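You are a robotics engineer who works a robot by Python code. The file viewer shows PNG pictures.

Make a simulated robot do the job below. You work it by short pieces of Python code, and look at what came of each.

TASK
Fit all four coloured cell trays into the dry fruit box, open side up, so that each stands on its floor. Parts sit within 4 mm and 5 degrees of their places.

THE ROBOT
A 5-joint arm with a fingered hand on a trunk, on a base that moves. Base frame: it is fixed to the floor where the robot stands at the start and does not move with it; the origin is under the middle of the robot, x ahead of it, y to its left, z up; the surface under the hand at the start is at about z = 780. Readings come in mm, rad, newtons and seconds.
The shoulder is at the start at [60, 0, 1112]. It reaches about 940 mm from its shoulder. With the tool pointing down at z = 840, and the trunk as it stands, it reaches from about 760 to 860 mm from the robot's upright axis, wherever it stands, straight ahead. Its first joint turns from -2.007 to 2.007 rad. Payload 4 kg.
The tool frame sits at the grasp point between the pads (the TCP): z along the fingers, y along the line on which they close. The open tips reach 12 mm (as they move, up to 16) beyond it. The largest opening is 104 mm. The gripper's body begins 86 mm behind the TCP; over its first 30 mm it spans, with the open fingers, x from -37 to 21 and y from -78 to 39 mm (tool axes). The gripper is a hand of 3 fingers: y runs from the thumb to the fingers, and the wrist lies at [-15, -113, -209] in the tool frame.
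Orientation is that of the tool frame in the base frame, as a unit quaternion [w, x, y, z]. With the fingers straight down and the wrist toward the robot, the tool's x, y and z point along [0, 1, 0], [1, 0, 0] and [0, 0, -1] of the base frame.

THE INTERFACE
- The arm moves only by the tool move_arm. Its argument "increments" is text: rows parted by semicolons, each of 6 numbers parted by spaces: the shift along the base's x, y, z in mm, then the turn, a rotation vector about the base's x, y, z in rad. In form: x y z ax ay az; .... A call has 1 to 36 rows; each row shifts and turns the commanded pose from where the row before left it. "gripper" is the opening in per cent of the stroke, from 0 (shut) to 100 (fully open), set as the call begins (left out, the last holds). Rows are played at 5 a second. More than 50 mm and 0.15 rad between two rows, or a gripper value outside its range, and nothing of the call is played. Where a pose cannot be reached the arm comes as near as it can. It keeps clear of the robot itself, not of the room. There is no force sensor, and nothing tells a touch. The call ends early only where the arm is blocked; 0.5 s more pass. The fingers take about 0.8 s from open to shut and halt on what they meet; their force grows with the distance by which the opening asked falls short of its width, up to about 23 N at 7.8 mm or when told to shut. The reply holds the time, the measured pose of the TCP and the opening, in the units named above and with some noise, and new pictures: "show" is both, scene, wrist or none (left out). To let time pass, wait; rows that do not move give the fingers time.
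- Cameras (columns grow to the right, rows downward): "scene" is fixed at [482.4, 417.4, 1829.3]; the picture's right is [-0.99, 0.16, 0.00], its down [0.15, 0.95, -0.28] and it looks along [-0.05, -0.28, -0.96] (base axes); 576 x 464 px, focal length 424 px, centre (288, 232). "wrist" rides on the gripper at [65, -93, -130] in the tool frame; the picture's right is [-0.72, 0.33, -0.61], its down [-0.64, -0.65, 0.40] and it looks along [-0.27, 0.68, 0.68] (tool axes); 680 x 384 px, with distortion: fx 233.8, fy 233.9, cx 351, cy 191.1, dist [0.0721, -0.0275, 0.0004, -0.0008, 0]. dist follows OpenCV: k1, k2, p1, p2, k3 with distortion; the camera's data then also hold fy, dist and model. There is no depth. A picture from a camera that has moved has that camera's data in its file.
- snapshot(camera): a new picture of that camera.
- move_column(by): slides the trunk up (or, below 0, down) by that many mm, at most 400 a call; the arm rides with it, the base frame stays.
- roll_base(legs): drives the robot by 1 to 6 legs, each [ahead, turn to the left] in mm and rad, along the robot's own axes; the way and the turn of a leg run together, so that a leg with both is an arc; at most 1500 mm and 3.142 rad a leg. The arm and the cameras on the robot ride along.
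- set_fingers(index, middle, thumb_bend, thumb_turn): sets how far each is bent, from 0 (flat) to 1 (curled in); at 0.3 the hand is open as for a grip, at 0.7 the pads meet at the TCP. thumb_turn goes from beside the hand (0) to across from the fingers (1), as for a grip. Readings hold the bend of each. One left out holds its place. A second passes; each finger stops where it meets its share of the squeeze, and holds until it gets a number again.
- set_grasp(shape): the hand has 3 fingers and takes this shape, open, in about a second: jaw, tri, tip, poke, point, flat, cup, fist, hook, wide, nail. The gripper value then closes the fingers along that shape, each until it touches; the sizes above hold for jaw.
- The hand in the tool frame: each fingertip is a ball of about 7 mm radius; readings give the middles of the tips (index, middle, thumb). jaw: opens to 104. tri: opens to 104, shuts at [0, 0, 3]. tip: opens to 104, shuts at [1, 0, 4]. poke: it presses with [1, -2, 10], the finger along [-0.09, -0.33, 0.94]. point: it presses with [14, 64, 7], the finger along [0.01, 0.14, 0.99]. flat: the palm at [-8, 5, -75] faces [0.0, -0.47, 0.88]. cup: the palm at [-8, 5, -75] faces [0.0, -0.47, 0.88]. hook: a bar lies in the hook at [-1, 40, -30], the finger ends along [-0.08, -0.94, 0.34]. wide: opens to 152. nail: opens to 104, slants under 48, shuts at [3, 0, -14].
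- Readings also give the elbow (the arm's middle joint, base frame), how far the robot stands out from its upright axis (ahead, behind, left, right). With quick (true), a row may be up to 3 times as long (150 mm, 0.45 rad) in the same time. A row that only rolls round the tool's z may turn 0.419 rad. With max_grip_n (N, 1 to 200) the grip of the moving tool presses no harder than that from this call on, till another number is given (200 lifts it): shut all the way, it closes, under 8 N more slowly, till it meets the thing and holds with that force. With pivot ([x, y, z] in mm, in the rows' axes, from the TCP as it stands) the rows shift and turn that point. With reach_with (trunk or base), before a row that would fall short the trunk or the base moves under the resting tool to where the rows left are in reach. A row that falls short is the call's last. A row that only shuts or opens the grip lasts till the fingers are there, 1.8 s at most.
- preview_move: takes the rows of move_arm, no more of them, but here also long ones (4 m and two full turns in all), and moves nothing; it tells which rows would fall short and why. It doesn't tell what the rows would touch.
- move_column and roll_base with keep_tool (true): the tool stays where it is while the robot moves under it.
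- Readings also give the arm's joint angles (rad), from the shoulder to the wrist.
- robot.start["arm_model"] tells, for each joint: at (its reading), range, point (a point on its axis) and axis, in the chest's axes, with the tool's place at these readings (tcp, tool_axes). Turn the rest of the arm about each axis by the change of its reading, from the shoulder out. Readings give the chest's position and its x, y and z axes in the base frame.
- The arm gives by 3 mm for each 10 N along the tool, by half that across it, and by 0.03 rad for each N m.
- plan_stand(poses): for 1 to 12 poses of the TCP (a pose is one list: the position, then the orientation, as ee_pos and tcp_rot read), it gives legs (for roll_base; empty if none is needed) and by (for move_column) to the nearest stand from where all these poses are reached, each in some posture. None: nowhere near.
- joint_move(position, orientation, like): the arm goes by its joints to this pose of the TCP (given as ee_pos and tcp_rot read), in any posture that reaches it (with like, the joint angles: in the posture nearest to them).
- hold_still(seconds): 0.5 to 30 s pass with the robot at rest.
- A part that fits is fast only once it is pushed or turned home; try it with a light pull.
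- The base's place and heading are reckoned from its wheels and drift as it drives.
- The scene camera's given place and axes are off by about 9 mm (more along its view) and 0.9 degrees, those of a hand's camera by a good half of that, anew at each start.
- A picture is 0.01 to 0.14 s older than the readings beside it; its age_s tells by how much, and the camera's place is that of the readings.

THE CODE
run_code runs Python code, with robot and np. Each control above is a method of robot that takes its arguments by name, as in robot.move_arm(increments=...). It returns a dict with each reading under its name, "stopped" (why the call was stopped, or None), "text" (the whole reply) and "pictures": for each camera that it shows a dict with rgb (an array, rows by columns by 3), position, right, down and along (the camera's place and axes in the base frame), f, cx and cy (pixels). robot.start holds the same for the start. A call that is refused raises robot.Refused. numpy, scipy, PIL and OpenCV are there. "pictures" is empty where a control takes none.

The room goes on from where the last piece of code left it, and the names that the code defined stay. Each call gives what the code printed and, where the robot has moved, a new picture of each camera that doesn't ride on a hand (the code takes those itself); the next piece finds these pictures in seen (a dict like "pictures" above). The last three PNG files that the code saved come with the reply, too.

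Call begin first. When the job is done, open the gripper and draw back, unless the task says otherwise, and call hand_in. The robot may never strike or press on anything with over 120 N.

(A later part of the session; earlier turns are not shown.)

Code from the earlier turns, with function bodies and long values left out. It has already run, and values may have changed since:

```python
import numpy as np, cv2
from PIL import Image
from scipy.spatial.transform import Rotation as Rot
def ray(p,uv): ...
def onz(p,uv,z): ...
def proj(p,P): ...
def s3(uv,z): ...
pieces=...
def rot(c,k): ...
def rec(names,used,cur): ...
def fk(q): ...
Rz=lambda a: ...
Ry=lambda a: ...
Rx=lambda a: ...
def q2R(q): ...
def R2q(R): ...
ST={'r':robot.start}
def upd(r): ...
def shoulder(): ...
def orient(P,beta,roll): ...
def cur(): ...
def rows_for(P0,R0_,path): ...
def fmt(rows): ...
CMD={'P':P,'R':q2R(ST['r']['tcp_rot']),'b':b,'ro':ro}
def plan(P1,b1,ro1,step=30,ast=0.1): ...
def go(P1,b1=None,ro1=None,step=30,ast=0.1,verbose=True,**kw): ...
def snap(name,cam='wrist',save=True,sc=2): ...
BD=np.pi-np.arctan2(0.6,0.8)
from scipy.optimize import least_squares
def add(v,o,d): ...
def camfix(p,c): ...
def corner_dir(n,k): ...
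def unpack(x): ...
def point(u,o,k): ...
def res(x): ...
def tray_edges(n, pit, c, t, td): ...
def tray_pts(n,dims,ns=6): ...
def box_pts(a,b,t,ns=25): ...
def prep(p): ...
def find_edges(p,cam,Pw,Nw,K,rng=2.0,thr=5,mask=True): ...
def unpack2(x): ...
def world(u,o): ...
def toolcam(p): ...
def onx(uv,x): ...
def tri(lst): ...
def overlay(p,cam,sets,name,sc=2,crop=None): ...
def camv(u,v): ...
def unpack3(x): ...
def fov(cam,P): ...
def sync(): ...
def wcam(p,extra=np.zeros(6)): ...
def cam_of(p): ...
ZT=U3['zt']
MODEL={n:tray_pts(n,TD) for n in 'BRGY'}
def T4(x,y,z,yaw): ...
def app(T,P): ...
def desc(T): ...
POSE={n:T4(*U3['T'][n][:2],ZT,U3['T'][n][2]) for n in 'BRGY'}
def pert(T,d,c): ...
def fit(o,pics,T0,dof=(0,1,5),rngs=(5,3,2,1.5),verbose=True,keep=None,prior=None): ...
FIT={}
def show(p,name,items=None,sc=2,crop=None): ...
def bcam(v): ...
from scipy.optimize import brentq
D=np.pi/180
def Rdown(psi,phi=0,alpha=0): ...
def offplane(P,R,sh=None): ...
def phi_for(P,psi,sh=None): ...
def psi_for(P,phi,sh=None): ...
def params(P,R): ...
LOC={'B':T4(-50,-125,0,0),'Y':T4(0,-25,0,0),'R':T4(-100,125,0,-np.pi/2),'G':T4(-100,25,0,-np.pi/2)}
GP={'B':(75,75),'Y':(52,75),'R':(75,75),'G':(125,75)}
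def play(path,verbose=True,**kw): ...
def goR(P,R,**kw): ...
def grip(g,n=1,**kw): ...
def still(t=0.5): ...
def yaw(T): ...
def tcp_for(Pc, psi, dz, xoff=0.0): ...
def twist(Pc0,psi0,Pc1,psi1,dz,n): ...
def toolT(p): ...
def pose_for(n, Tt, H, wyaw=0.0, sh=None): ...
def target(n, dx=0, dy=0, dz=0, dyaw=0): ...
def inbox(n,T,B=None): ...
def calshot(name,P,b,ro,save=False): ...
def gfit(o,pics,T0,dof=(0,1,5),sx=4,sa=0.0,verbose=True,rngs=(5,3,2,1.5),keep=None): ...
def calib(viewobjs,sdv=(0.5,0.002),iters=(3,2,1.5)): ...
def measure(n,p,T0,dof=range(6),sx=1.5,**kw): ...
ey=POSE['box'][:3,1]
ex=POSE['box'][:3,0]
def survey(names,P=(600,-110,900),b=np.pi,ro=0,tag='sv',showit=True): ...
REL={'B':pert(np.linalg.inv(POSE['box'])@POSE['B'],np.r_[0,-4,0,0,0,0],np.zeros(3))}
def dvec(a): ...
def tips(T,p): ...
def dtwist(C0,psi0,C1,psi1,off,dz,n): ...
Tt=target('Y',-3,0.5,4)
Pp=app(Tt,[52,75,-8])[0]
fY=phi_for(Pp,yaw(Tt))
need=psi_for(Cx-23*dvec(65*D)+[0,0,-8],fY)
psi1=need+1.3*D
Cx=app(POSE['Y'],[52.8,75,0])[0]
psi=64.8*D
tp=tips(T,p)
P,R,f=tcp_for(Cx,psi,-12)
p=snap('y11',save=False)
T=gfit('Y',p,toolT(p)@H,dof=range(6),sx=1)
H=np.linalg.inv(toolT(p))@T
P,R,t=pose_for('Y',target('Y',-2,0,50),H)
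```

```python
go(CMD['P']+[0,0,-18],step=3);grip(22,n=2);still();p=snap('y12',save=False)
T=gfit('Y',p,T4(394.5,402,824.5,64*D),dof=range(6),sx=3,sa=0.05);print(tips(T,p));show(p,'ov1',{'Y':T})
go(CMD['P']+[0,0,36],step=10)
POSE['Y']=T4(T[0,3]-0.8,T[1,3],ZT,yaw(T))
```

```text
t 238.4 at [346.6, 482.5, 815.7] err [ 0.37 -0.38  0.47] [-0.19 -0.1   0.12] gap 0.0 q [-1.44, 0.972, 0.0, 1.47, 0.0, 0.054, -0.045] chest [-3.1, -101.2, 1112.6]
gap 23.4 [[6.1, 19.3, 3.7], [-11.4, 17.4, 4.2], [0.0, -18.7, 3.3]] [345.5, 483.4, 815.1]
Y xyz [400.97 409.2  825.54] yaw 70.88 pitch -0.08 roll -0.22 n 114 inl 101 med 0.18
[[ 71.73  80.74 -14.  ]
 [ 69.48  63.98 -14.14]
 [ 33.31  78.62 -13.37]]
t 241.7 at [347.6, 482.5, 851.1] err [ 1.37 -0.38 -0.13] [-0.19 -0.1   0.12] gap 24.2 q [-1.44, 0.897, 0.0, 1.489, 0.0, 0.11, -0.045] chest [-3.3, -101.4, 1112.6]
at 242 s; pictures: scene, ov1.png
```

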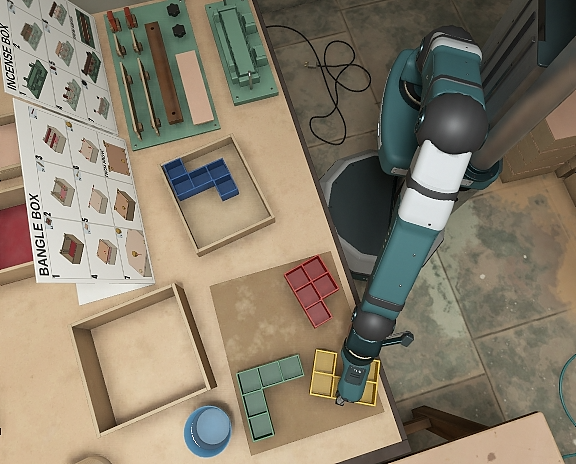

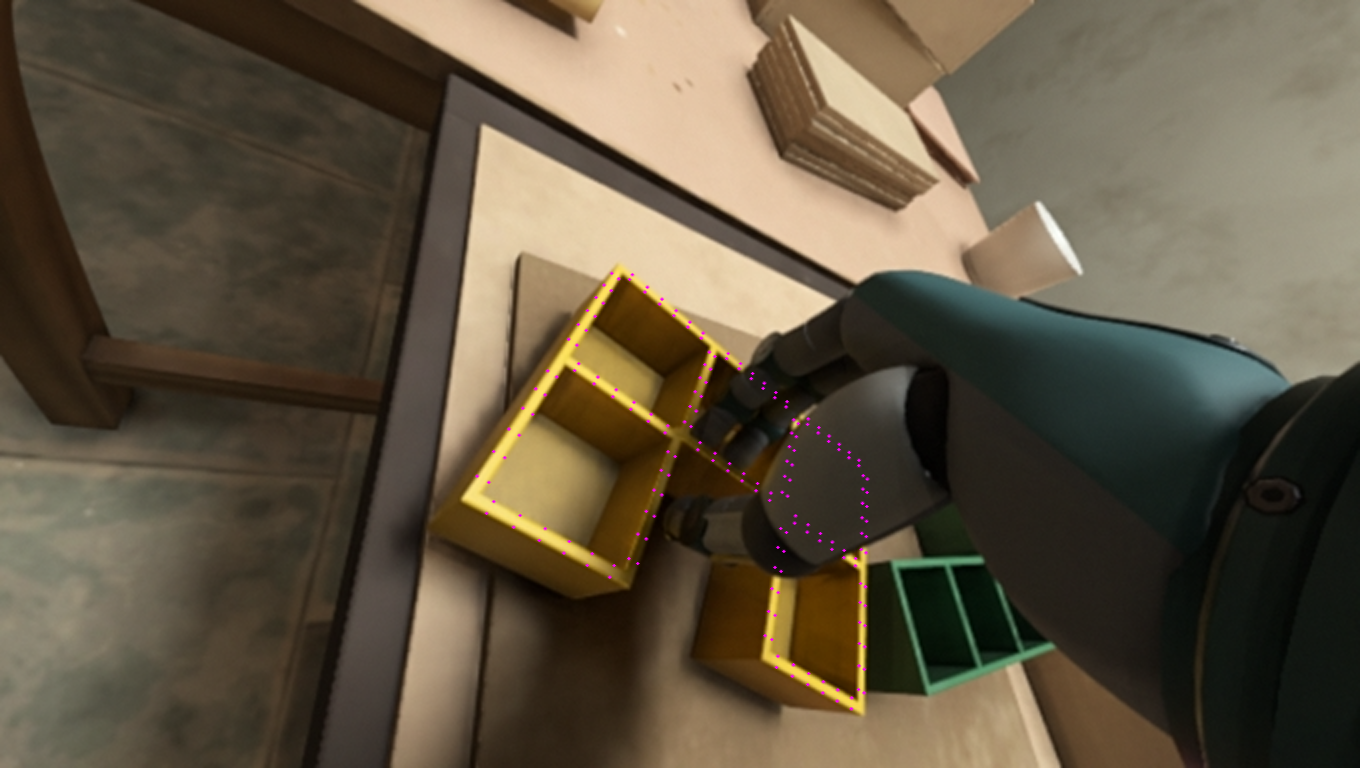

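```python
go([360,470,900],step=20,verbose=False)
grip(62)
Pc=app(POSE['box']@REL['B'],[75,75,0])[0];psi=yaw(POSE['box'])
P,R,f=tcp_for(Pc,psi,70);goR(P,R,verbose=False)
P,R,f=tcp_for(Pc,psi,18);goR(P,R,step=15);still();p=snap('b1',save=False)
T=measure('B',p,POSE['box']@REL['B'],dof=(0,1,2,5));tp=tips(T,p);print(tp)
assert tp[:2,0].min()>109 and tp[2,0]<41
P,R,f=tcp_for(Pc,psi,-11);goR(P,R,step=8)
grip(0,n=5,max_grip_n=4)
play(twist(Pc,psi,Pc-ex*33+ey*0.2,psi,-11,10));still()
grip(62,n=2)
go(CMD['P']+[0,0,50],step=12);grip(25)
REL['B']=pert(REL['B'],np.r_[-33,0,0,0,0,0],np.zeros(3))
p,out=survey(['B'],P=(590,-130,900))
```

```text
gap 63.3 [[6.0, 38.7, 3.8], [-11.3, 39.1, 4.2], [0.5, -40.4, 3.5]] [359.8, 469.9, 900.5]
t 250.1 at [621.1, -66.6, 846.9] err [ 0.93 -1.4   0.78] [-0.34  0.21  0.08] gap 63.3 q [-0.431, 0.703, 0.0, 1.923, 0.0, -0.145, -0.262] chest [-3.3, -101.3, 1112.6]
B xyz [ 573.31 -161.56  824.24] yaw 17.08 pitch 0.00 roll 0.00 n 107 inl 103 med 0.15
[[112.72  81.98  17.62]
 [113.06  64.84  19.97]
 [ 32.8   76.08  20.22]]
t 251.7 at [621.8, -66.3, 816.7] err [ 1.63 -1.1  -0.42] [-0.33  0.21  0.08] gap 63.3 q [-0.429, 0.778, 0.0, 1.902, 0.0, -0.199, -0.262] chest [-3.1, -101.3, 1112.6]
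gap 49.4 [[5.9, 30.8, 4.6], [-10.9, 31.9, 3.6], [-0.9, -32.0, 2.5]] [621.4, -65.5, 817.0]
t 255.9 at [589.5, -76.9, 816.5] err [ 0.99 -2.39 -0.61] [ 0.01  0.16 -0.07] gap 49.3 chest z 1112.6
gap 64.6 [[6.2, 39.6, 3.7], [-10.4, 39.9, 4.5], [-0.6, -39.5, 2.5]] [589.7, -76.9, 816.4]
t 259.0 at [587.8, -75.5, 868.2] err [-0.71 -0.99  1.09] [ 0.01  0.16 -0.07] gap 64.6 q [-0.417, 0.597, 0.0, 2.053, 0.0, -0.169, -0.272] chest [-3.2, -101.4, 1112.6]
gap 25.9 [[5.5, 18.7, 4.3], [-11.4, 20.6, 4.2], [0.1, -22.4, 3.0]] [587.8, -75.2, 868.3]
box xyz [587.25 -23.79 821.27] yaw 16.68 pitch 0.00 roll 0.00 n 142 inl 122 med 0.14
B xyz [ 537.74 -169.78  824.81] yaw 16.57 pitch 0.00 roll 0.00 n 185 inl 182 med 0.09
B in box: top d [-39.19  -0.78   3.54] bottom d [-39.19  -0.78] yaw -0.11 pitch 0.00 roll 0.00
at 263 s; pictures: scene, ov1.png
```

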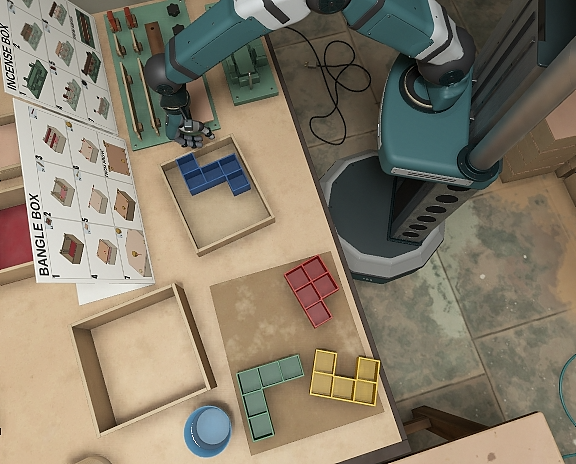

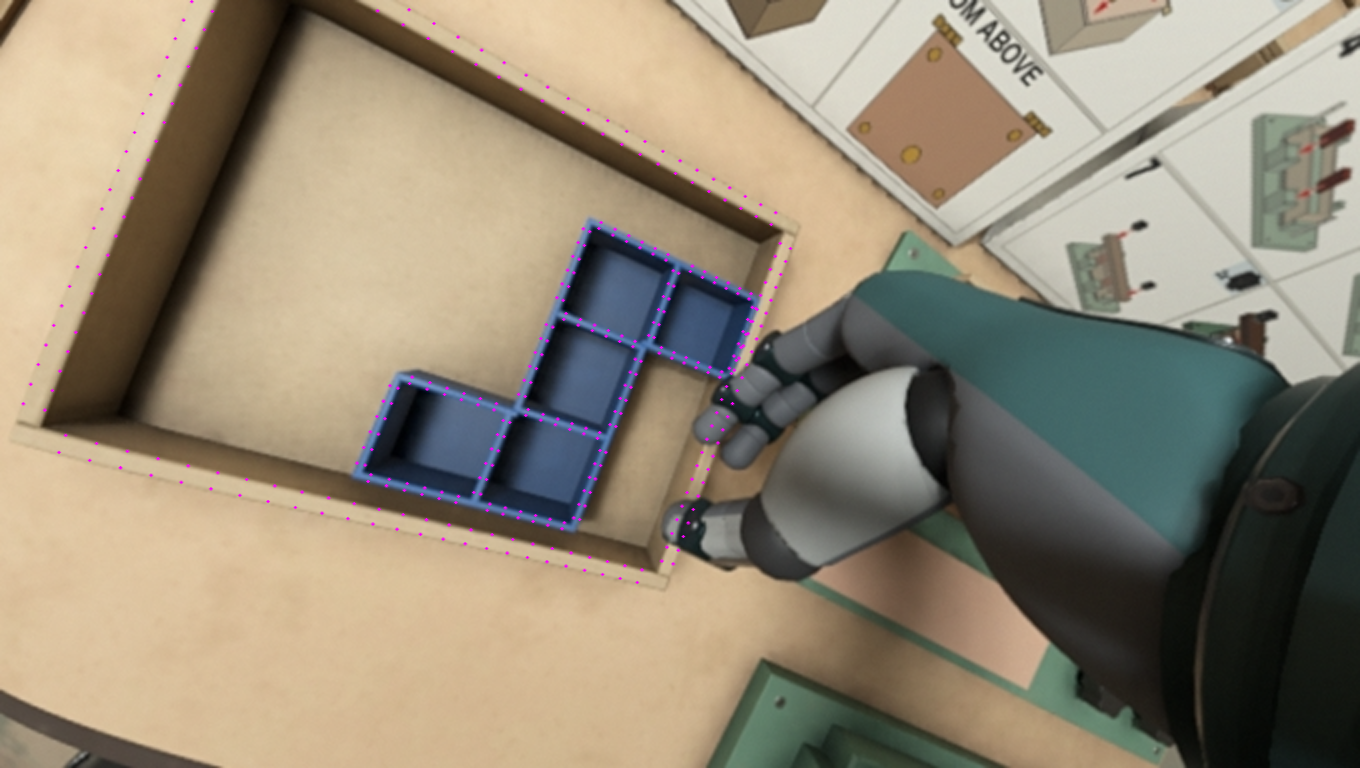

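```python
GP['Y']=(74.7,75)
def need_heading(n,Tt,Cx):
    Pp=app(Tt,np.r_[GP[n],0])[0];h=yaw(POSE['box']);P,R,f=tcp_for(Pp,h,-12)
    return brentq(lambda a:tcp_for(Cx,a,-12)[2]-f,np.arctan2(*(Cx-shoulder())[1::-1])-0.6,np.arctan2(*(Cx-shoulder())[1::-1])+0.6),f
HOFF={'B':0,'Y':0,'R':np.pi/2,'G':np.pi/2}
def approach(n,psi,gap=60,g=None,dz=-11,off=0.0):
    g=GP[n] if g is None else g
    Cx=app(POSE[n],np.r_[g,0])[0];Cx[2]=ZT
    grip(gap)
    P,R,f=tcp_for(Cx+off*dvec(psi),psi,80);goR(P,R,verbose=False)
    P,R,f=tcp_for(Cx+off*dvec(psi),psi,18);goR(P,R,step=15,verbose=False);still();p=snap('ap',save=False)
    T=gfit(n,p,POSE[n],dof=(0,1,2,5),sx=2.5)
    e=app(T,np.r_[g,0])[0]-Cx-(p['ee']-P);e[2]=0;print('phi',f/D,'offset seen',e)
    print(tips(T,p))
    assert np.linalg.norm(e)<5 and FIT['inl']>0.6*FIT['n']
    Cx=Cx+e
    P,R,f=tcp_for(Cx+off*dvec(psi),psi,dz);goR(P,R,step=8)
    return Cx,T
go([500,100,920],BD,0,verbose=False)
psi=yaw(POSE['Y'])
Cx,T=approach('Y',psi)
need,f=need_heading('Y',target('Y',-31,0.3,4),Cx);print('need',need/D,f/D)
grip(0,n=5,max_grip_n=3);still();p=snap('y13',save=False);T=gfit('Y',p,T,dof=(0,1,2,5),sx=1.5)
psi1=psi+(need-yaw(T))-1.0*D
play(dtwist(Cx,psi,Cx,psi1,0,-11,6));grip(60,n=2);still();p=snap('y14',save=False)
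T=gfit('Y',p,pert(T,np.r_[0,0,0,0,0,psi1-psi],app(T,[75,75,0])[0]),dof=(0,1,2,5),sx=2,sa=0.04);print(tips(T,p))
```

```text
gap 61.4 [[6.3, 38.8, 3.2], [-11.0, 37.9, 4.2], [-0.5, -39.7, 3.6]] [499.3, 100.9, 920.4]
Y xyz [402.94 409.31 824.97] yaw 70.93 pitch 0.00 roll 0.00 n 121 inl 94 med 0.20
phi -5.442727519114282 offset seen [ 4.05 -0.28  0.  ]
[[112.46  86.68  14.51]
 [111.54  69.36  15.12]
 [ 33.95  79.95  14.63]]
t 273.7 at [356.6, 504.3, 815.0] err [ 0.52 -0.36 -1.1 ] [-0.05  0.2  -0.25] gap 61.6 q [-1.45, 1.026, 0.0, 1.353, 0.0, 0.112, -0.159] chest [-3.2, -101.2, 1112.6]
need 65.24999179941813 -1.6480354354378075
gap 44.4 [[5.8, 27.5, 3.7], [-11.0, 28.7, 4.2], [0.5, -33.0, 2.9]] [356.8, 505.1, 815.8]
Y xyz [402.85 408.03 825.28] yaw 70.81 pitch 0.00 roll 0.00 n 118 inl 98 med 0.19
phi end -0.9967151455363196
t 277.6 at [356.2, 503.8, 815.2] err [-0.21 -0.94 -1.04] [0.23 0.   0.02] gap 44.2 chest z 1112.6
gap 61.6 [[6.2, 37.7, 4.0], [-11.2, 38.9, 4.2], [0.0, -39.8, 3.0]] [356.2, 504.8, 815.3]
Y xyz [391.25 403.36 825.33] yaw 64.60 pitch 0.00 roll 0.00 n 114 inl 103 med 0.19
[[114.25  81.1  -13.99]
 [115.38  63.7  -13.92]
 [ 36.72  75.26 -13.17]]
at 279 s; pictures: scene
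```

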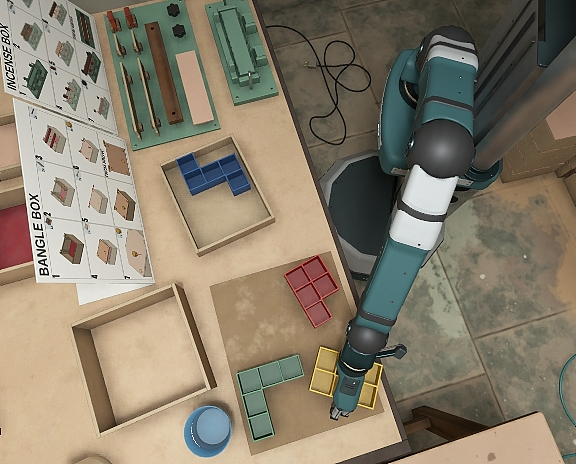

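```python
Cx=Cx+1.0*dvec(psi1+np.pi/2)
P,R,f=tcp_for(Cx,65.2*D,-12);goR(P,R,step=5)
grip(0,n=4,max_grip_n=14);still();p=snap('y15',save=False)
T=gfit('Y',p,T,dof=range(6),sx=1.5);H=np.linalg.inv(toolT(p))@T
go(CMD['P']+[0,0,20],step=5)
for k in range(2):
    still(1);p=snap('y16',save=False)
    T=gfit('Y',p,toolT(p)@H,dof=range(6),sx=1.5);H=np.linalg.inv(toolT(p))@T
print(tips(T,p));show(p,'ov1',{'Y':T})
P,R,t=pose_for('Y',target('Y',-31,0.3,50),H);print('misfit',t/D)
```

```text
t 279.7 at [355.8, 505.1, 814.3] err [ 0.33 -0.06 -0.92] [-0.09  0.17 -0.16] gap 61.6 q [-1.443, 1.03, 0.0, 1.347, 0.0, 0.12, -0.042] chest [-3.2, -101.1, 1112.6]
gap 42.9 [[6.5, 27.5, 3.8], [-11.4, 26.4, 3.9], [0.1, -32.0, 3.8]] [355.8, 505.0, 814.2]
Y xyz [392.02 401.77 824.75] yaw 64.91 pitch 0.12 roll -0.11 n 114 inl 103 med 0.21
t 282.8 at [355.1, 504.5, 833.1] err [-0.37 -0.66 -2.12] [ 0.02  0.14 -0.16] gap 41.6 q [-1.445, 0.988, 0.0, 1.365, 0.0, 0.143, -0.042] chest [-3.2, -101.2, 1112.6]
Y xyz [392.23 402.13 843.43] yaw 64.94 pitch 0.10 roll 0.22 n 114 inl 103 med 0.23
Y xyz [392.21 402.12 843.44] yaw 64.93 pitch 0.10 roll 0.21 n 114 inl 103 med 0.22
[[102.72  83.86 -14.54]
 [103.15  65.69 -13.23]
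 [ 44.73  77.08 -13.52]]
misfit -0.06280492382694196
at 285 s; pictures: scene, ov1.png
```

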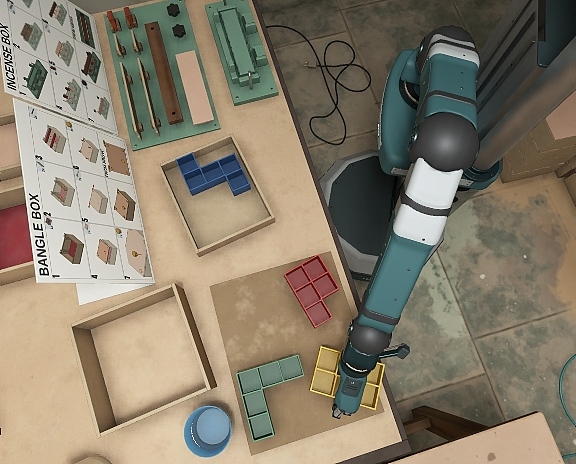

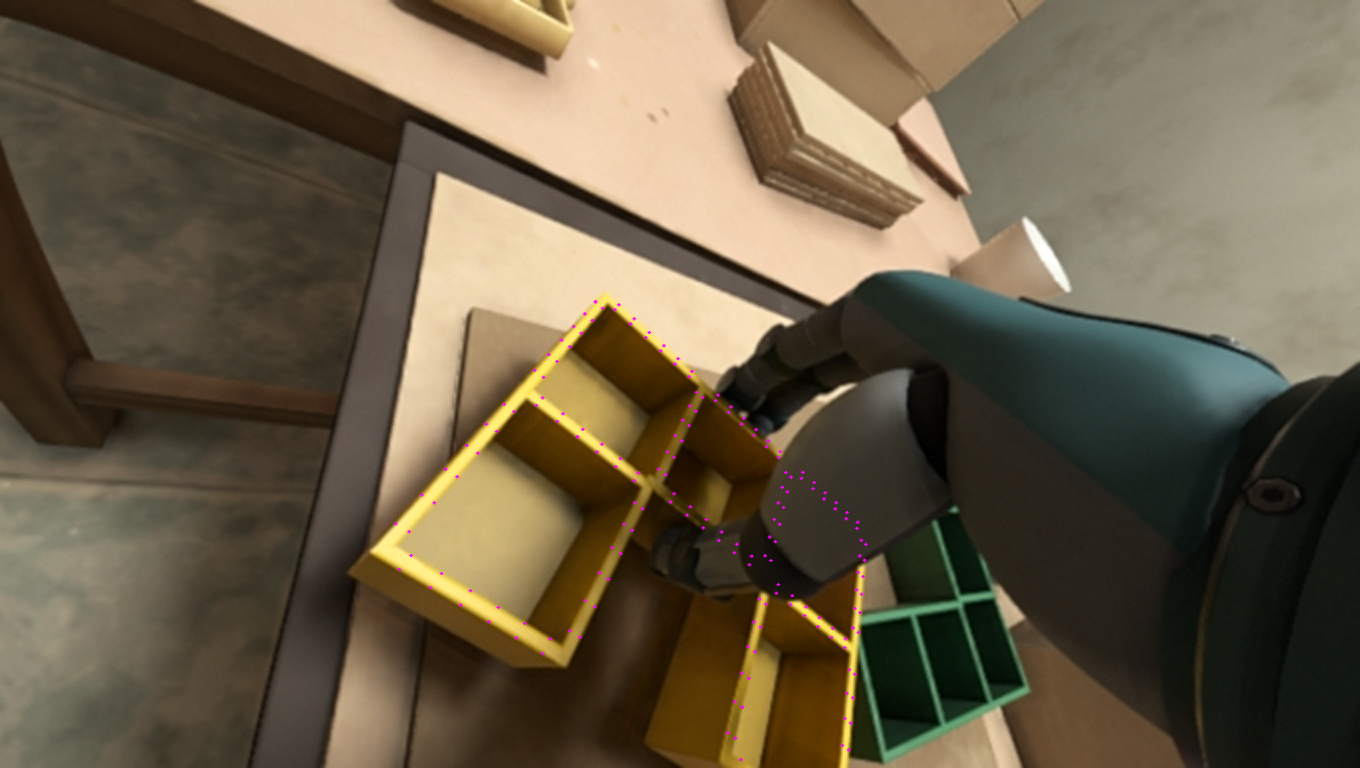

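```python
def set_lm(names):
    P,N,K=[list(a) for a in zip(MODEL['box'],*[(app(REL[n],MODEL[n][0]),MODEL[n][1]@REL[n][:3,:3].T,MODEL[n][2]) for n in names])]
    MODEL['lm']=(np.vstack(P),np.vstack(N),np.concatenate(K))
def occl(n,T):
    def keep(p,cam,Pw):
        if 'occ' not in p or p['occ'][0] is not T:
            m=np.zeros((384,680),np.uint8)
            for i,j in pieces[n]:
                for a in(0,25):
                    for b in (0,25):
                        c=np.array([[i*50+a+u,j*50+b+v,z] for u in(0,25) for v in(0,25) for z in(0,-38)],float);W=app(T,c)
                        if (fov(cam,W)).all():
                            cv2.fillConvexPoly(m,cv2.convexHull(np.round(proj(cam,W)).astype(np.int32)),1)
            p['occ']=(T,cv2.dilate(m,np.ones((7,7),np.uint8)))
        with np.errstate(all='ignore'): uv=np.nan_to_num(proj(cam,Pw))
        return p['occ'][1][np.clip(uv[:,1],0,383).astype(int),np.clip(uv[:,0],0,679).astype(int)]==0
    return keep
def look(n,tag='lk',img=False,dof=(0,1,2,5)):
    global H
    still(0.6);p=snap(tag,save=False)
    T=gfit(n,p,toolT(p)@H,dof=range(6),sx=1.0,rngs=(3,2,1.5),verbose=False);a=dict(FIT);H=np.linalg.inv(toolT(p))@T
    Bx=gfit('lm',p,POSE['box'],dof=dof,sx=1.5,keep=occl(n,T),verbose=False)
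    print('fits',a['inl'],a['n'],'|',FIT['inl'],FIT['n'],'box',desc(Bx))
    d,e=inbox(n,T,Bx)
    if img:
        cam=cam_of(p);Pw=app(Bx,MODEL['lm'][0]);Pw=Pw[occl(n,T)(p,cam,Pw)&fov(cam,Pw)]
        overlay(p,cam,[(app(T,MODEL[n][0]),(0,255,255)),(Pw,(255,0,255))],'ov1')
    return T,Bx,d,e,p
set_lm(['B'])
go(CMD['P']+[0,0,50],step=12)
P,R,t=pose_for('Y',target('Y',-31,0.3,75),H);goR(P,R,step=20)
T,Bx,d,e,p=look('Y')
P,R,t=pose_for('Y',target('Y',-31,0.3,47),H);goR(P,R,step=8)
T,Bx,d,e,p=look('Y',img=True)
```

```text
t 286.4 at [356.7, 507.1, 884.3] err [ 1.23  1.94 -0.92] [ 0.02  0.14 -0.16] gap 40.9 q [-1.443, 0.897, 0.0, 1.375, 0.0, 0.225, -0.042] chest [-3.1, -101.1, 1112.6]
t 292.4 at [614.6, 39.7, 883.7] err [-0.99  0.11 -2.77] [-0.15  0.13  0.04] gap 40.8 q [-0.599, 0.644, 0.0, 1.876, 0.0, -0.024, -0.049] chest [-3.1, -101.4, 1112.6]
fits 107 116 | 25 31 box xyz [563.5  -32.09 820.88] yaw 16.84 pitch 0.00 roll 0.00
Y in box: top d [-9.12  2.11 73.91] bottom d [-9.41  1.81] yaw 0.69 pitch 0.45 roll -0.44
t 294.2 at [616.6, 42.0, 853.7] err [-1.13  1.97 -3.31] [-0.13  0.25  0.34] gap 40.8 q [-0.6, 0.716, 0.0, 1.861, 0.0, -0.084, -0.037] chest [-3.1, -101.3, 1112.6]
fits 107 113 | 50 71 box xyz [586.86 -24.1  821.97] yaw 16.94 pitch 0.00 roll 0.00
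Y in box: top d [-30.94   2.97  43.57] bottom d [-30.87   2.92] yaw -0.44 pitch -0.10 roll -0.08
at 295 s; pictures: scene, ov1.png
```

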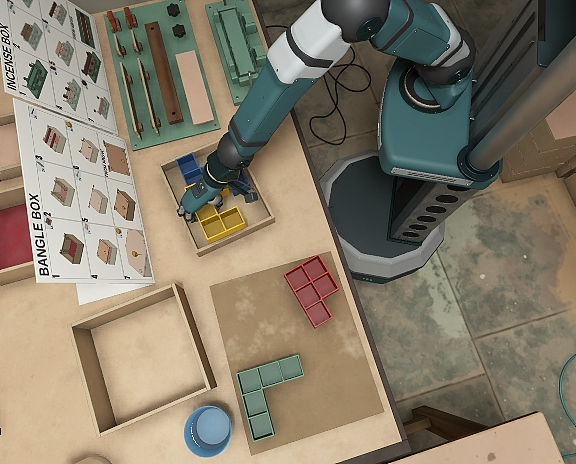

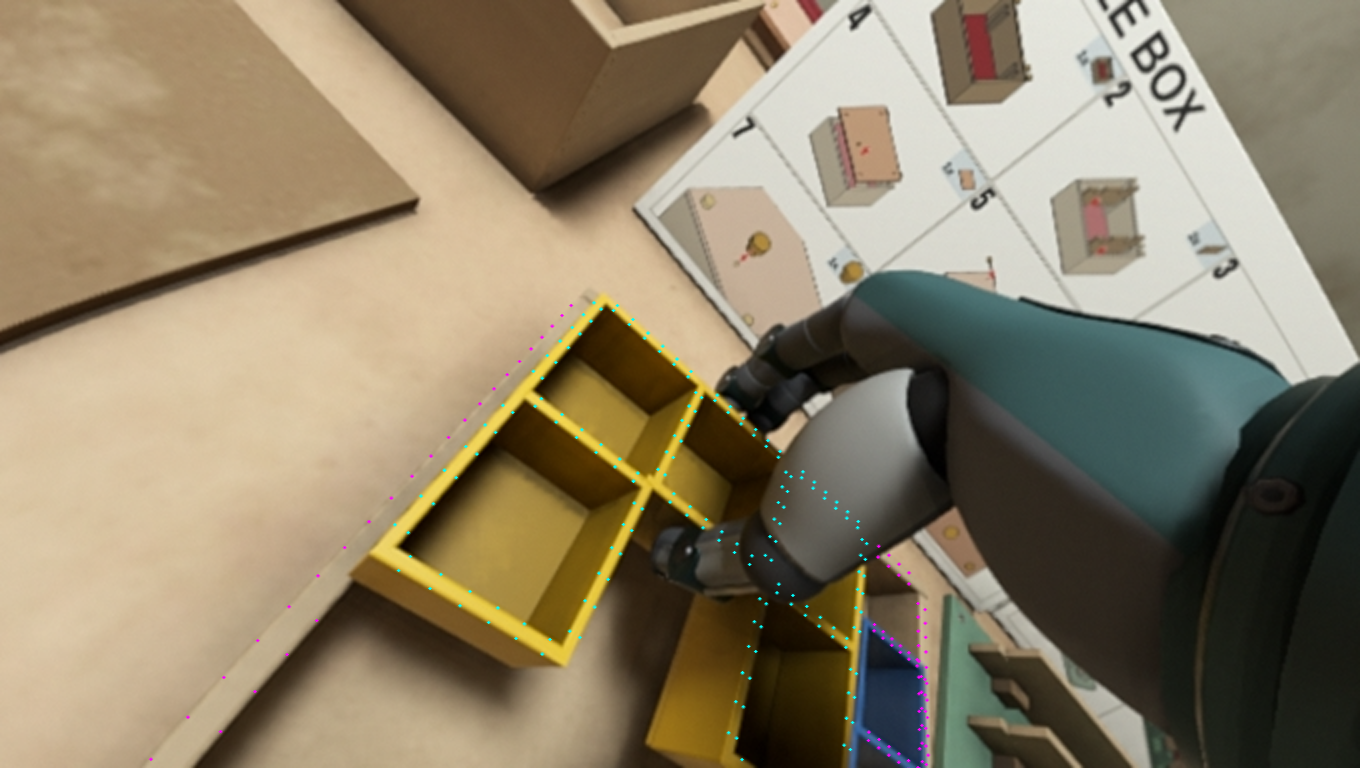

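```python
def fit_lm(p,n,T,sig=(1.5,1.5,1.0,0.003,0.003,0.003)):
    P,N,K=MODEL['lm'];B0=POSE['box'];cam=cam_of(p);c=p['ee'];best=None;keep=occl(n,T);sig=np.array(sig)
    for d0 in [(0,0,0),(1.5,1.5,0),(-1.5,1.5,0),(1.5,-1.5,0),(-1.5,-1.5,0)]:
        d=np.r_[d0,0,0,0].astype(float)
        for rng in(3,2,1.5):
            B=pert(B0,d,c);Pw=app(B,P)
            with np.errstate(all='ignore'): ok,e,n2=find_edges(p,cam,Pw,N@B[:3,:3].T,K,rng=rng,thr=6)
            ok&=fov(cam,Pw)&keep(p,cam,Pw);e=e[ok];n2=n2[ok]
            def f(v):
                r=((proj(cam,app(pert(B0,v,c),P[ok]))-e)*n2).sum(1)/(0.1*rng+0.15)
                return np.r_[np.sign(r)*np.sqrt(np.log1p(r*r)),v/sig]
            d=least_squares(f,d,x_scale=sig).x
        r=np.abs(((proj(cam,app(pert(B0,d,c),P[ok]))-e)*n2).sum(1));sc=(r<0.5).sum()-((d/sig)**2).sum()
        if best is None or sc>best[0]: best=(sc,d,(r<0.5).sum(),len(r))
    FIT.update(inl=best[2],n=best[3]);return pert(B0,best[1],c),best[1]
def look(n,tag='lk',img=False):
    global H
    still(0.6);p=snap(tag,save=False)
    T=gfit(n,p,toolT(p)@H,dof=range(6),sx=1.0,rngs=(3,2,1.5),verbose=False);a=dict(FIT);Hn=np.linalg.inv(toolT(p))@T
    slip=np.abs(app(Hn,MODEL[n][0])-app(H,MODEL[n][0])).max();H=Hn
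    Bx,dd=fit_lm(p,n,T)
    print('fits',a['inl'],a['n'],'|',FIT['inl'],FIT['n'],'box shift',dd[:3],dd[3:]/D,'slip %.2f'%slip)
    d,e=inbox(n,T,Bx)
    if img:
        cam=cam_of(p);Pw=app(Bx,MODEL['lm'][0]);Pw=Pw[occl(n,T)(p,cam,Pw)&fov(cam,Pw)]
        overlay(p,cam,[(app(T,MODEL[n][0]),(0,255,255)),(Pw,(255,0,255))],'ov1')
    return T,Bx,d,e,p
def servo(n,T,Bx,dx,dy,dz,dyaw=0,step=4,rot=True,**kw):
    L=LOC[n];Tt=Bx@pert(L,np.r_[dx,dy,dz,0,0,dyaw],app(L,np.r_[GP[n],0])[0])
    g=np.r_[GP[n],-38];c0=app(T,g)[0];c1=app(Tt,g)[0]
    rv=Rot.from_matrix(Tt[:3,:3]@T[:3,:3].T).as_rotvec()*(1 if rot else 0)
    M=np.eye(4);M[:3,:3]=CMD['R'];M[:3,3]=CMD['P']
    M=pert(M,np.r_[c1-c0,rv],c0)
    ax=POSE['box'][:3,0]
    def mk(t): return pert(M,np.r_[0,0,0,ax*t],c1)
    t=brentq(lambda t:offplane(mk(t)[:3,3],mk(t)[:3,:3]),-.3,.3);M=mk(t);print('misfit roll %.2f'%(t/D))
    return goR(M[:3,3],M[:3,:3],step=step,verbose=False,**kw)
T,Bx,d,e,p=look('Y')
servo('Y',T,Bx,-31,-0.1,44)
T,Bx,d,e,p=look('Y',img=True)
```

```text
fits 106 114 | 52 70 box shift [-0.19 -0.2   0.82] [ 0.03 -0.05  0.11] slip 0.10
Y in box: top d [-31.     3.05  43.58] bottom d [-30.97   2.98] yaw -0.37 pitch -0.03 roll -0.10
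misfit roll -0.56
fits 106 113 | 51 67 box shift [0.17 0.62 0.65] [ 0.08 -0.09  0.19] slip 3.58
Y in box: top d [-31.09   0.74  43.78] bottom d [-30.95   0.56] yaw -1.90 pitch -0.23 roll -0.25
at 297 s; pictures: scene, ov1.png
```

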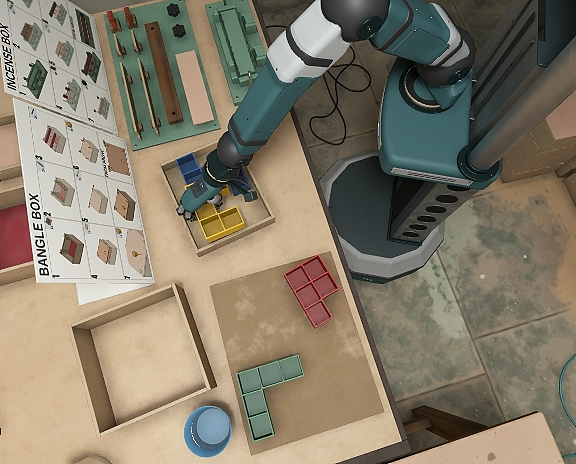

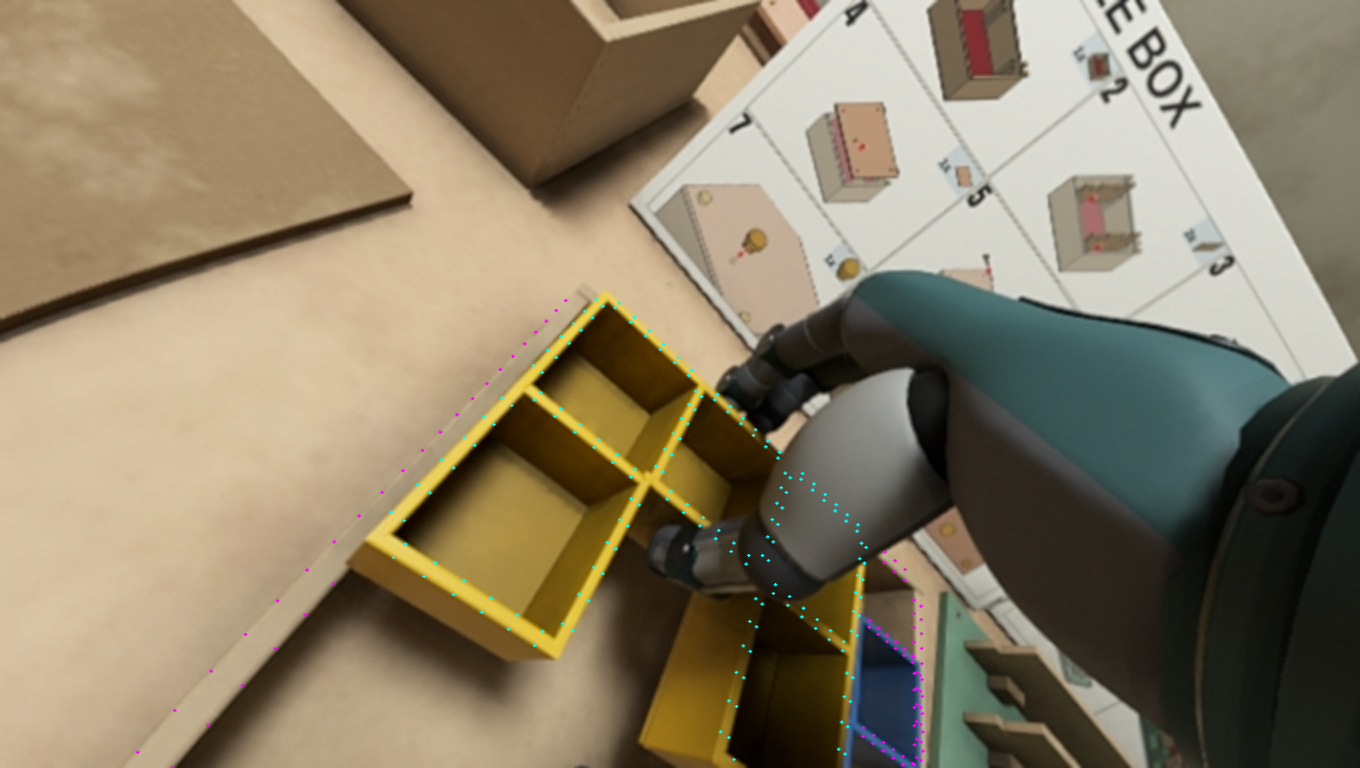

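```python
print(ST['r']['fingertips'],ST['r']['finger_gap'],ST['r']['ee_pos'],CMD['P'])
T,Bx,d,e,p=look('Y');print(p['tips'].tolist())
go(CMD['P']+[0,0,8],step=4)
for k in range(3):
    T,Bx,d,e,p=look('Y');print(p['tips'].tolist(),ST['r']['finger_gap'])
# tray height from the picture
cam=cam_of(p);im=cv2.resize(p['rgb'],None,fx=6,fy=6,interpolation=cv2.INTER_CUBIC)
for c in([.5,.5],[.5,49.5],[.5,100.5],[.5,149.5]):
    for z in (0,-34,-36,-38,-40,-42):
        t=proj(cam,app(T,np.r_[c,z]))[0];cv2.circle(im,(int((t[0]+.5)*6),int((t[1]+.5)*6)),3,(255,0,0) if z!=-38 else (0,0,255),-1)
Image.fromarray(im[240*6:384*6,160*6:400*6]).save('z.png')
```

```text
[[6.8, 26.0, 4.7], [-10.7, 26.6, 3.5], [1.2, -32.0, 3.0]] 40.8 [618.0, 38.8, 853.8] [618.54  37.33 857.44]
fits 108 114 | 48 67 box shift [0.33 0.57 0.64] [ 0.09 -0.09  0.15] slip 0.20
Y in box: top d [-31.23   0.9   43.79] bottom d [-31.04   0.7 ] yaw -1.96 pitch -0.30 roll -0.29
[[6.8, 26.0, 4.7], [-10.7, 26.6, 3.5], [1.2, -32.0, 3.0]]
t 298.0 at [617.1, 38.9, 862.7] err [-1.44  1.57 -2.74] [ 0.19  0.16 -0.12] gap 41.8 q [-0.595, 0.698, 0.0, 1.864, 0.0, -0.07, -0.04] chest [-3.1, -101.4, 1112.6]
fits 107 114 | 43 60 box shift [ 1.23 -0.49  0.87] [ 0.02 -0.07  0.18] slip 3.34
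Y in box: top d [-30.81  -0.18  51.6 ] bottom d [-30.67  -0.25] yaw -1.48 pitch -0.21 roll -0.11
[[6.8, 26.0, 4.7], [-11.4, 26.8, 3.7], [1.2, -32.0, 3.0]] 41.8
fits 107 114 | 44 65 box shift [ 1.28 -0.48  0.86] [ 0.02 -0.06  0.2 ] slip 0.11
Y in box: top d [-30.79  -0.19  51.63] bottom d [-30.67  -0.26] yaw -1.51 pitch -0.19 roll -0.10
[[6.8, 26.0, 4.7], [-11.4, 26.8, 3.7], [1.2, -32.0, 3.0]] 41.8
fits 100 114 | 42 64 box shift [ 1.2  -0.5   0.85] [ 0.02 -0.08  0.19] slip 1.31
Y in box: top d [-30.96  -0.47  51.62] bottom d [-30.85  -0.51] yaw -0.71 pitch -0.17 roll -0.05
[[6.8, 26.0, 4.7], [-11.4, 26.8, 3.7], [0.2, -31.9, 2.9]] 41.9
at 300 s; pictures: scene, z.png
```

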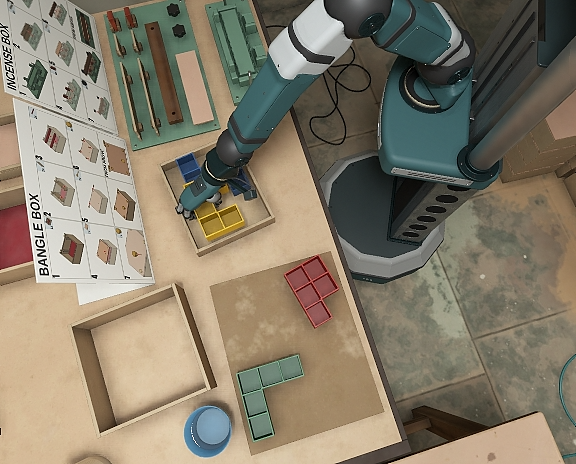

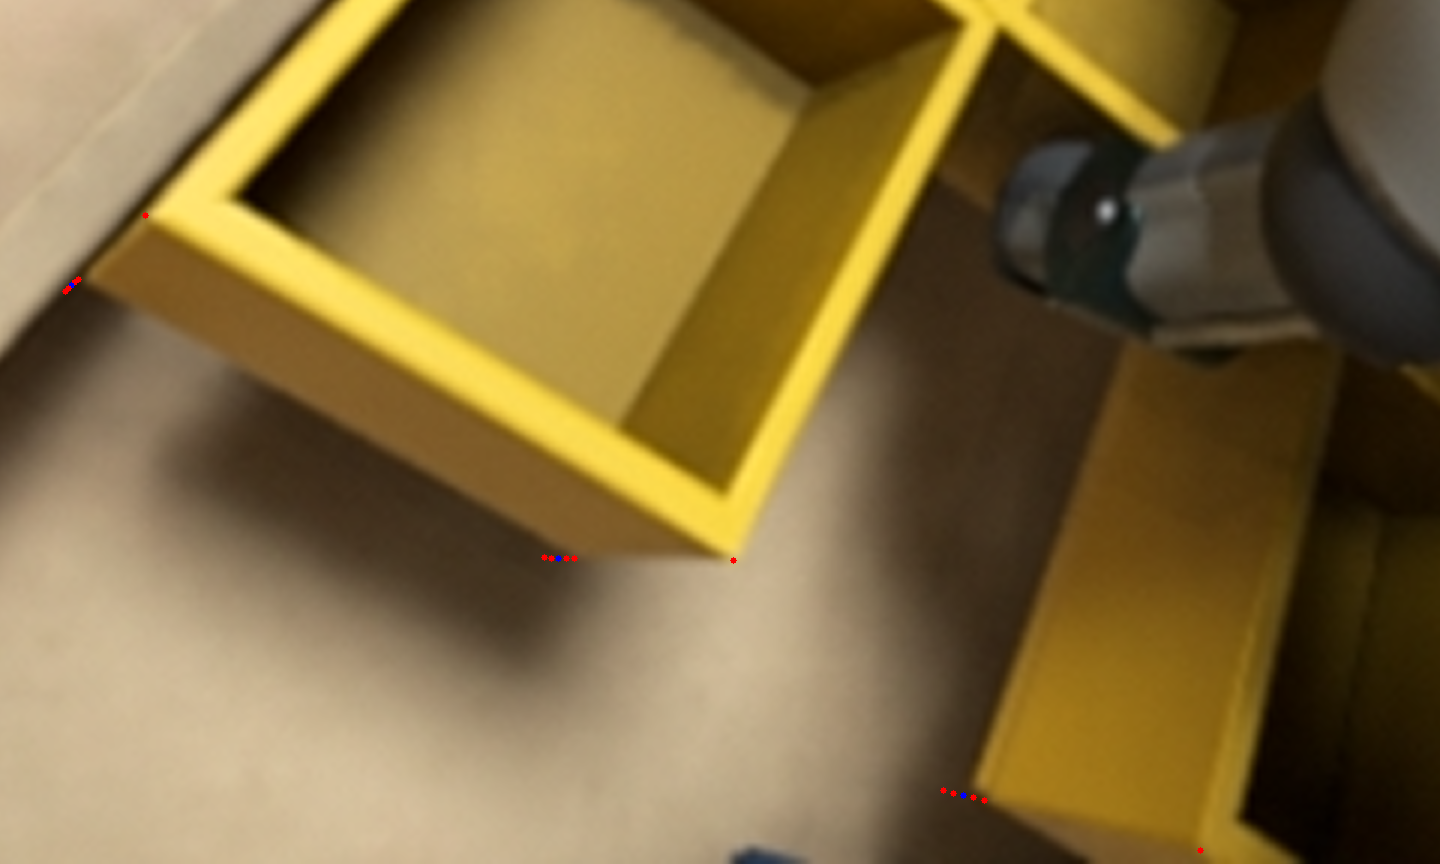

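```python
servo('Y',T,Bx,-31,-0.2,44,dyaw=0.3*D)
T,Bx,d,e,p=look('Y')
servo('Y',T,Bx,-31,-0.2,36,step=2.5,rot=abs(e[0])>0.8)
T,Bx,d,e,p=look('Y',img=True)
```

```text
misfit roll -0.70
fits 100 113 | 43 64 box shift [1.22 0.94 1.05] [ 0.08 -0.07  0.16] slip 1.22
Y in box: top d [-31.8   -0.05  44.81] bottom d [-31.68  -0.62] yaw 0.44 pitch -0.17 roll -0.85
misfit roll 0.03
fits 101 112 | 58 79 box shift [0.82 0.41 0.72] [ 0.06 -0.15  0.02] slip 0.77
Y in box: top d [-30.94   0.6   35.58] bottom d [-30.83   0.09] yaw 0.58 pitch -0.15 roll -0.77
at 303 s; pictures: scene, ov1.png
```

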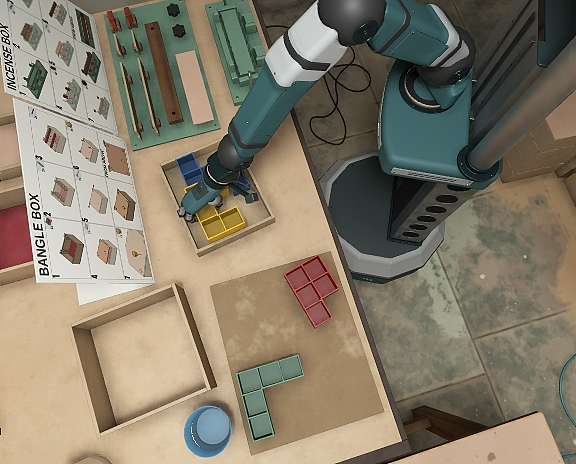

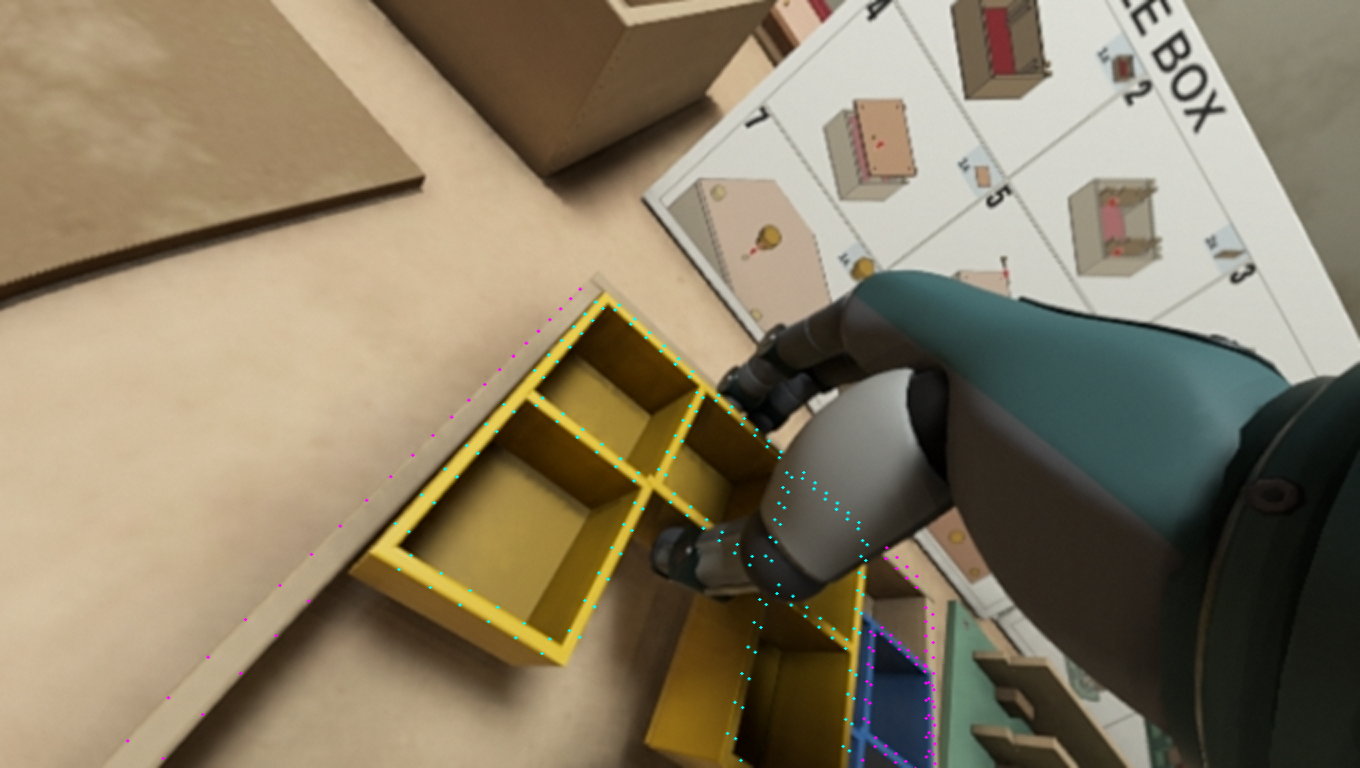

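```python
def descend(n,dx,dy,levels,lim=2.5):
    global T,Bx,d,e,p
    for dz in levels:
        Hold=H.copy()
        servo(n,T,Bx,dx,dy,dz,step=3,rot=False)
        T,Bx,d,e,p=look(n,img=True)
        zs=(app(toolT(p)@H,MODEL[n][0])-app(toolT(p)@Hold,MODEL[n][0]))[:,2]
        if zs.max()>lim or d[2]-dz>2.5: print('caught? rise',zs.max());return False
    return True
descend('Y',-31,-0.2,[28,17,7])
```

```text
misfit roll -0.02
fits 100 113 | 72 88 box shift [2.03 0.2  0.91] [ 0.5  -0.18  0.06] slip 0.94
Y in box: top d [-31.18   0.16  27.77] bottom d [-31.23  -0.61] yaw 0.60 pitch 0.09 roll -1.15
misfit roll 0.03
fits 109 116 | 78 102 box shift [1.15 0.63 0.16] [ 0.21 -0.2   0.04] slip 2.23
Y in box: top d [-31.05   0.57  17.17] bottom d [-31.22   0.09] yaw -0.13 pitch 0.25 roll -0.71
misfit roll -0.02
fits 107 113 | 85 110 box shift [1.25 1.06 1.03] [ 0.24 -0.3   0.01] slip 3.26
Y in box: top d [-30.81   0.26   7.  ] bottom d [-30.98   0.09] yaw 1.05 pitch 0.27 roll -0.25
at 308 s; pictures: scene, ov1.png
```

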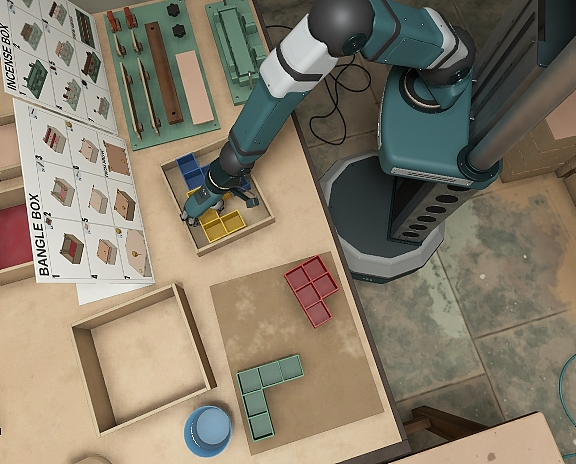

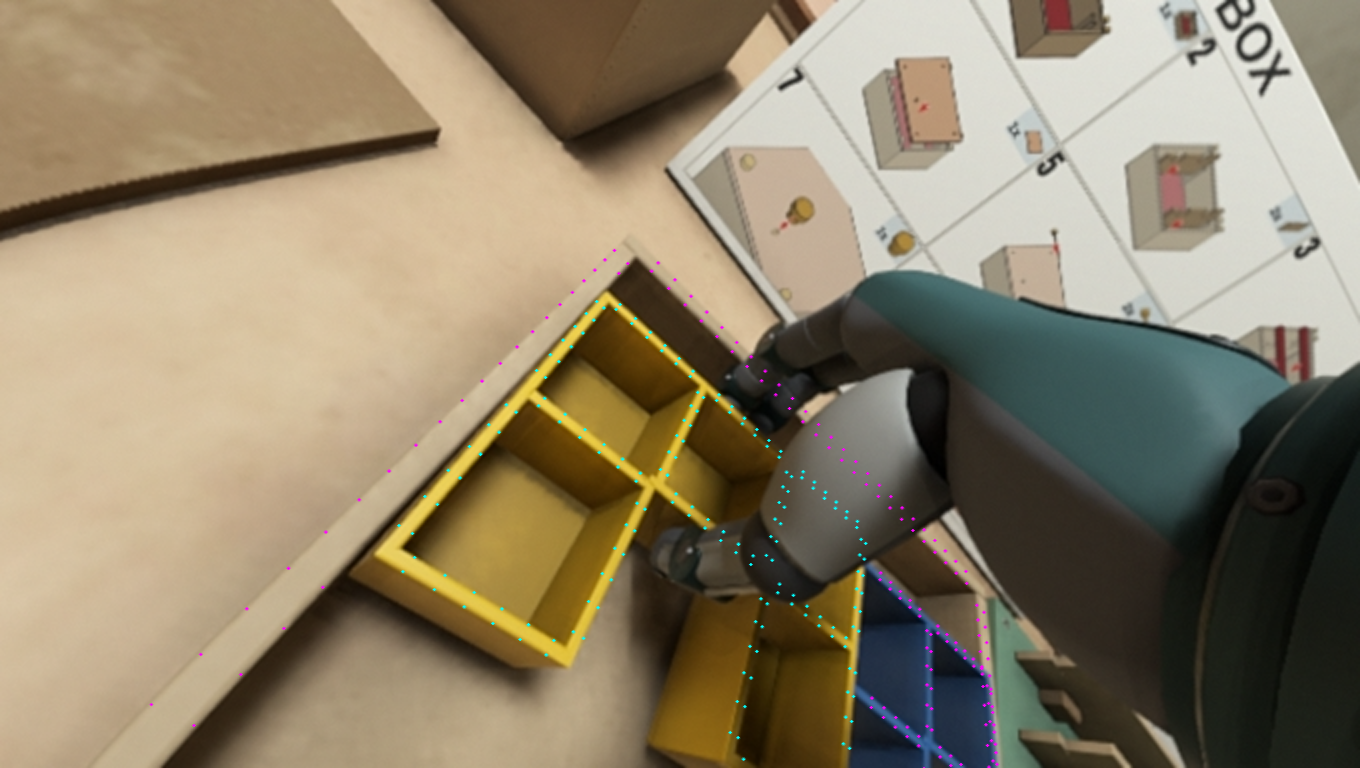

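```python
servo('Y',T,Bx,-31,-0.2,3.2,step=2,rot=False);T,Bx,d,e,p=look('Y')
grip(55,n=2);still();p=snap('y17',save=False)
T=gfit('Y',p,T,dof=range(6),sx=1.5);Bx,_=fit_lm(p,'Y',T);inbox('Y',T,Bx);REL['Y']=np.linalg.inv(Bx)@T
go(CMD['P']+[0,0,34],step=8)
POSE['Y']=POSE['box']@REL['Y']
psi=yaw(POSE['box'])
Cx,T=approach('Y',psi,gap=18,g=(52,75),dz=-10)
still();p=snap('y18',save=False);T=gfit('Y',p,T,dof=(0,1,2,5),sx=1.5);print(tips(T,p));show(p,'ov1',{'Y':T})
```

```text
misfit roll -0.01
fits 108 115 | 83 113 box shift [ 0.93 -0.32 -0.42] [ 0.16 -0.29 -0.12] slip 1.51
Y in box: top d [-30.68   0.35   3.6 ] bottom d [-31.05   0.26] yaw 1.04 pitch 0.57 roll -0.12
gap 57.5 [[5.9, 35.8, 3.9], [-12.1, 34.2, 3.2], [0.0, -37.3, 3.8]] [617.4, 39.0, 814.4]
Y xyz [568.02 -57.   825.43] yaw 17.62 pitch 0.15 roll -0.11 n 114 inl 107 med 0.15
Y in box: top d [-31.     0.3    2.92] bottom d [-31.23   0.16] yaw 1.06 pitch 0.35 roll -0.21
t 313.1 at [616.8, 39.6, 847.9] err [-2.52  1.22 -2.74] [ 0.1   0.17 -0.06] gap 58.7 q [-0.597, 0.73, 0.0, 1.859, 0.0, -0.096, -0.065] chest [-3.1, -101.3, 1112.6]
gap 20.5 [[6.0, 13.4, 2.7], [-10.6, 16.1, 3.7], [-0.3, -13.7, 1.8]] [616.8, 39.6, 848.2]
Y xyz [567.65 -57.43 826.63] yaw 17.58 pitch 0.35 roll -0.21 n 118 inl 106 med 0.13
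phi -1.7309802559517513 offset seen [3.9  0.31 0.  ]
[[65.09 83.2  15.57]
 [64.07 66.51 15.65]
 [31.42 77.95 15.65]]
t 318.5 at [596.1, 33.0, 814.9] err [-0.01  1.19 -2.32] [-0.11  0.    0.06] gap 17.3 q [-0.595, 0.773, 0.0, 1.923, 0.0, -0.201, -0.051] chest [-3.1, -101.3, 1112.6]
Y xyz [567.54 -56.02 823.94] yaw 17.58 pitch 0.35 roll -0.21 n 106 inl 88 med 0.19
[[ 70.85  82.04 -11.71]
 [ 69.84  65.35 -11.63]
 [ 37.18  76.79 -11.63]]
at 319 s; pictures: scene, ov1.png
```

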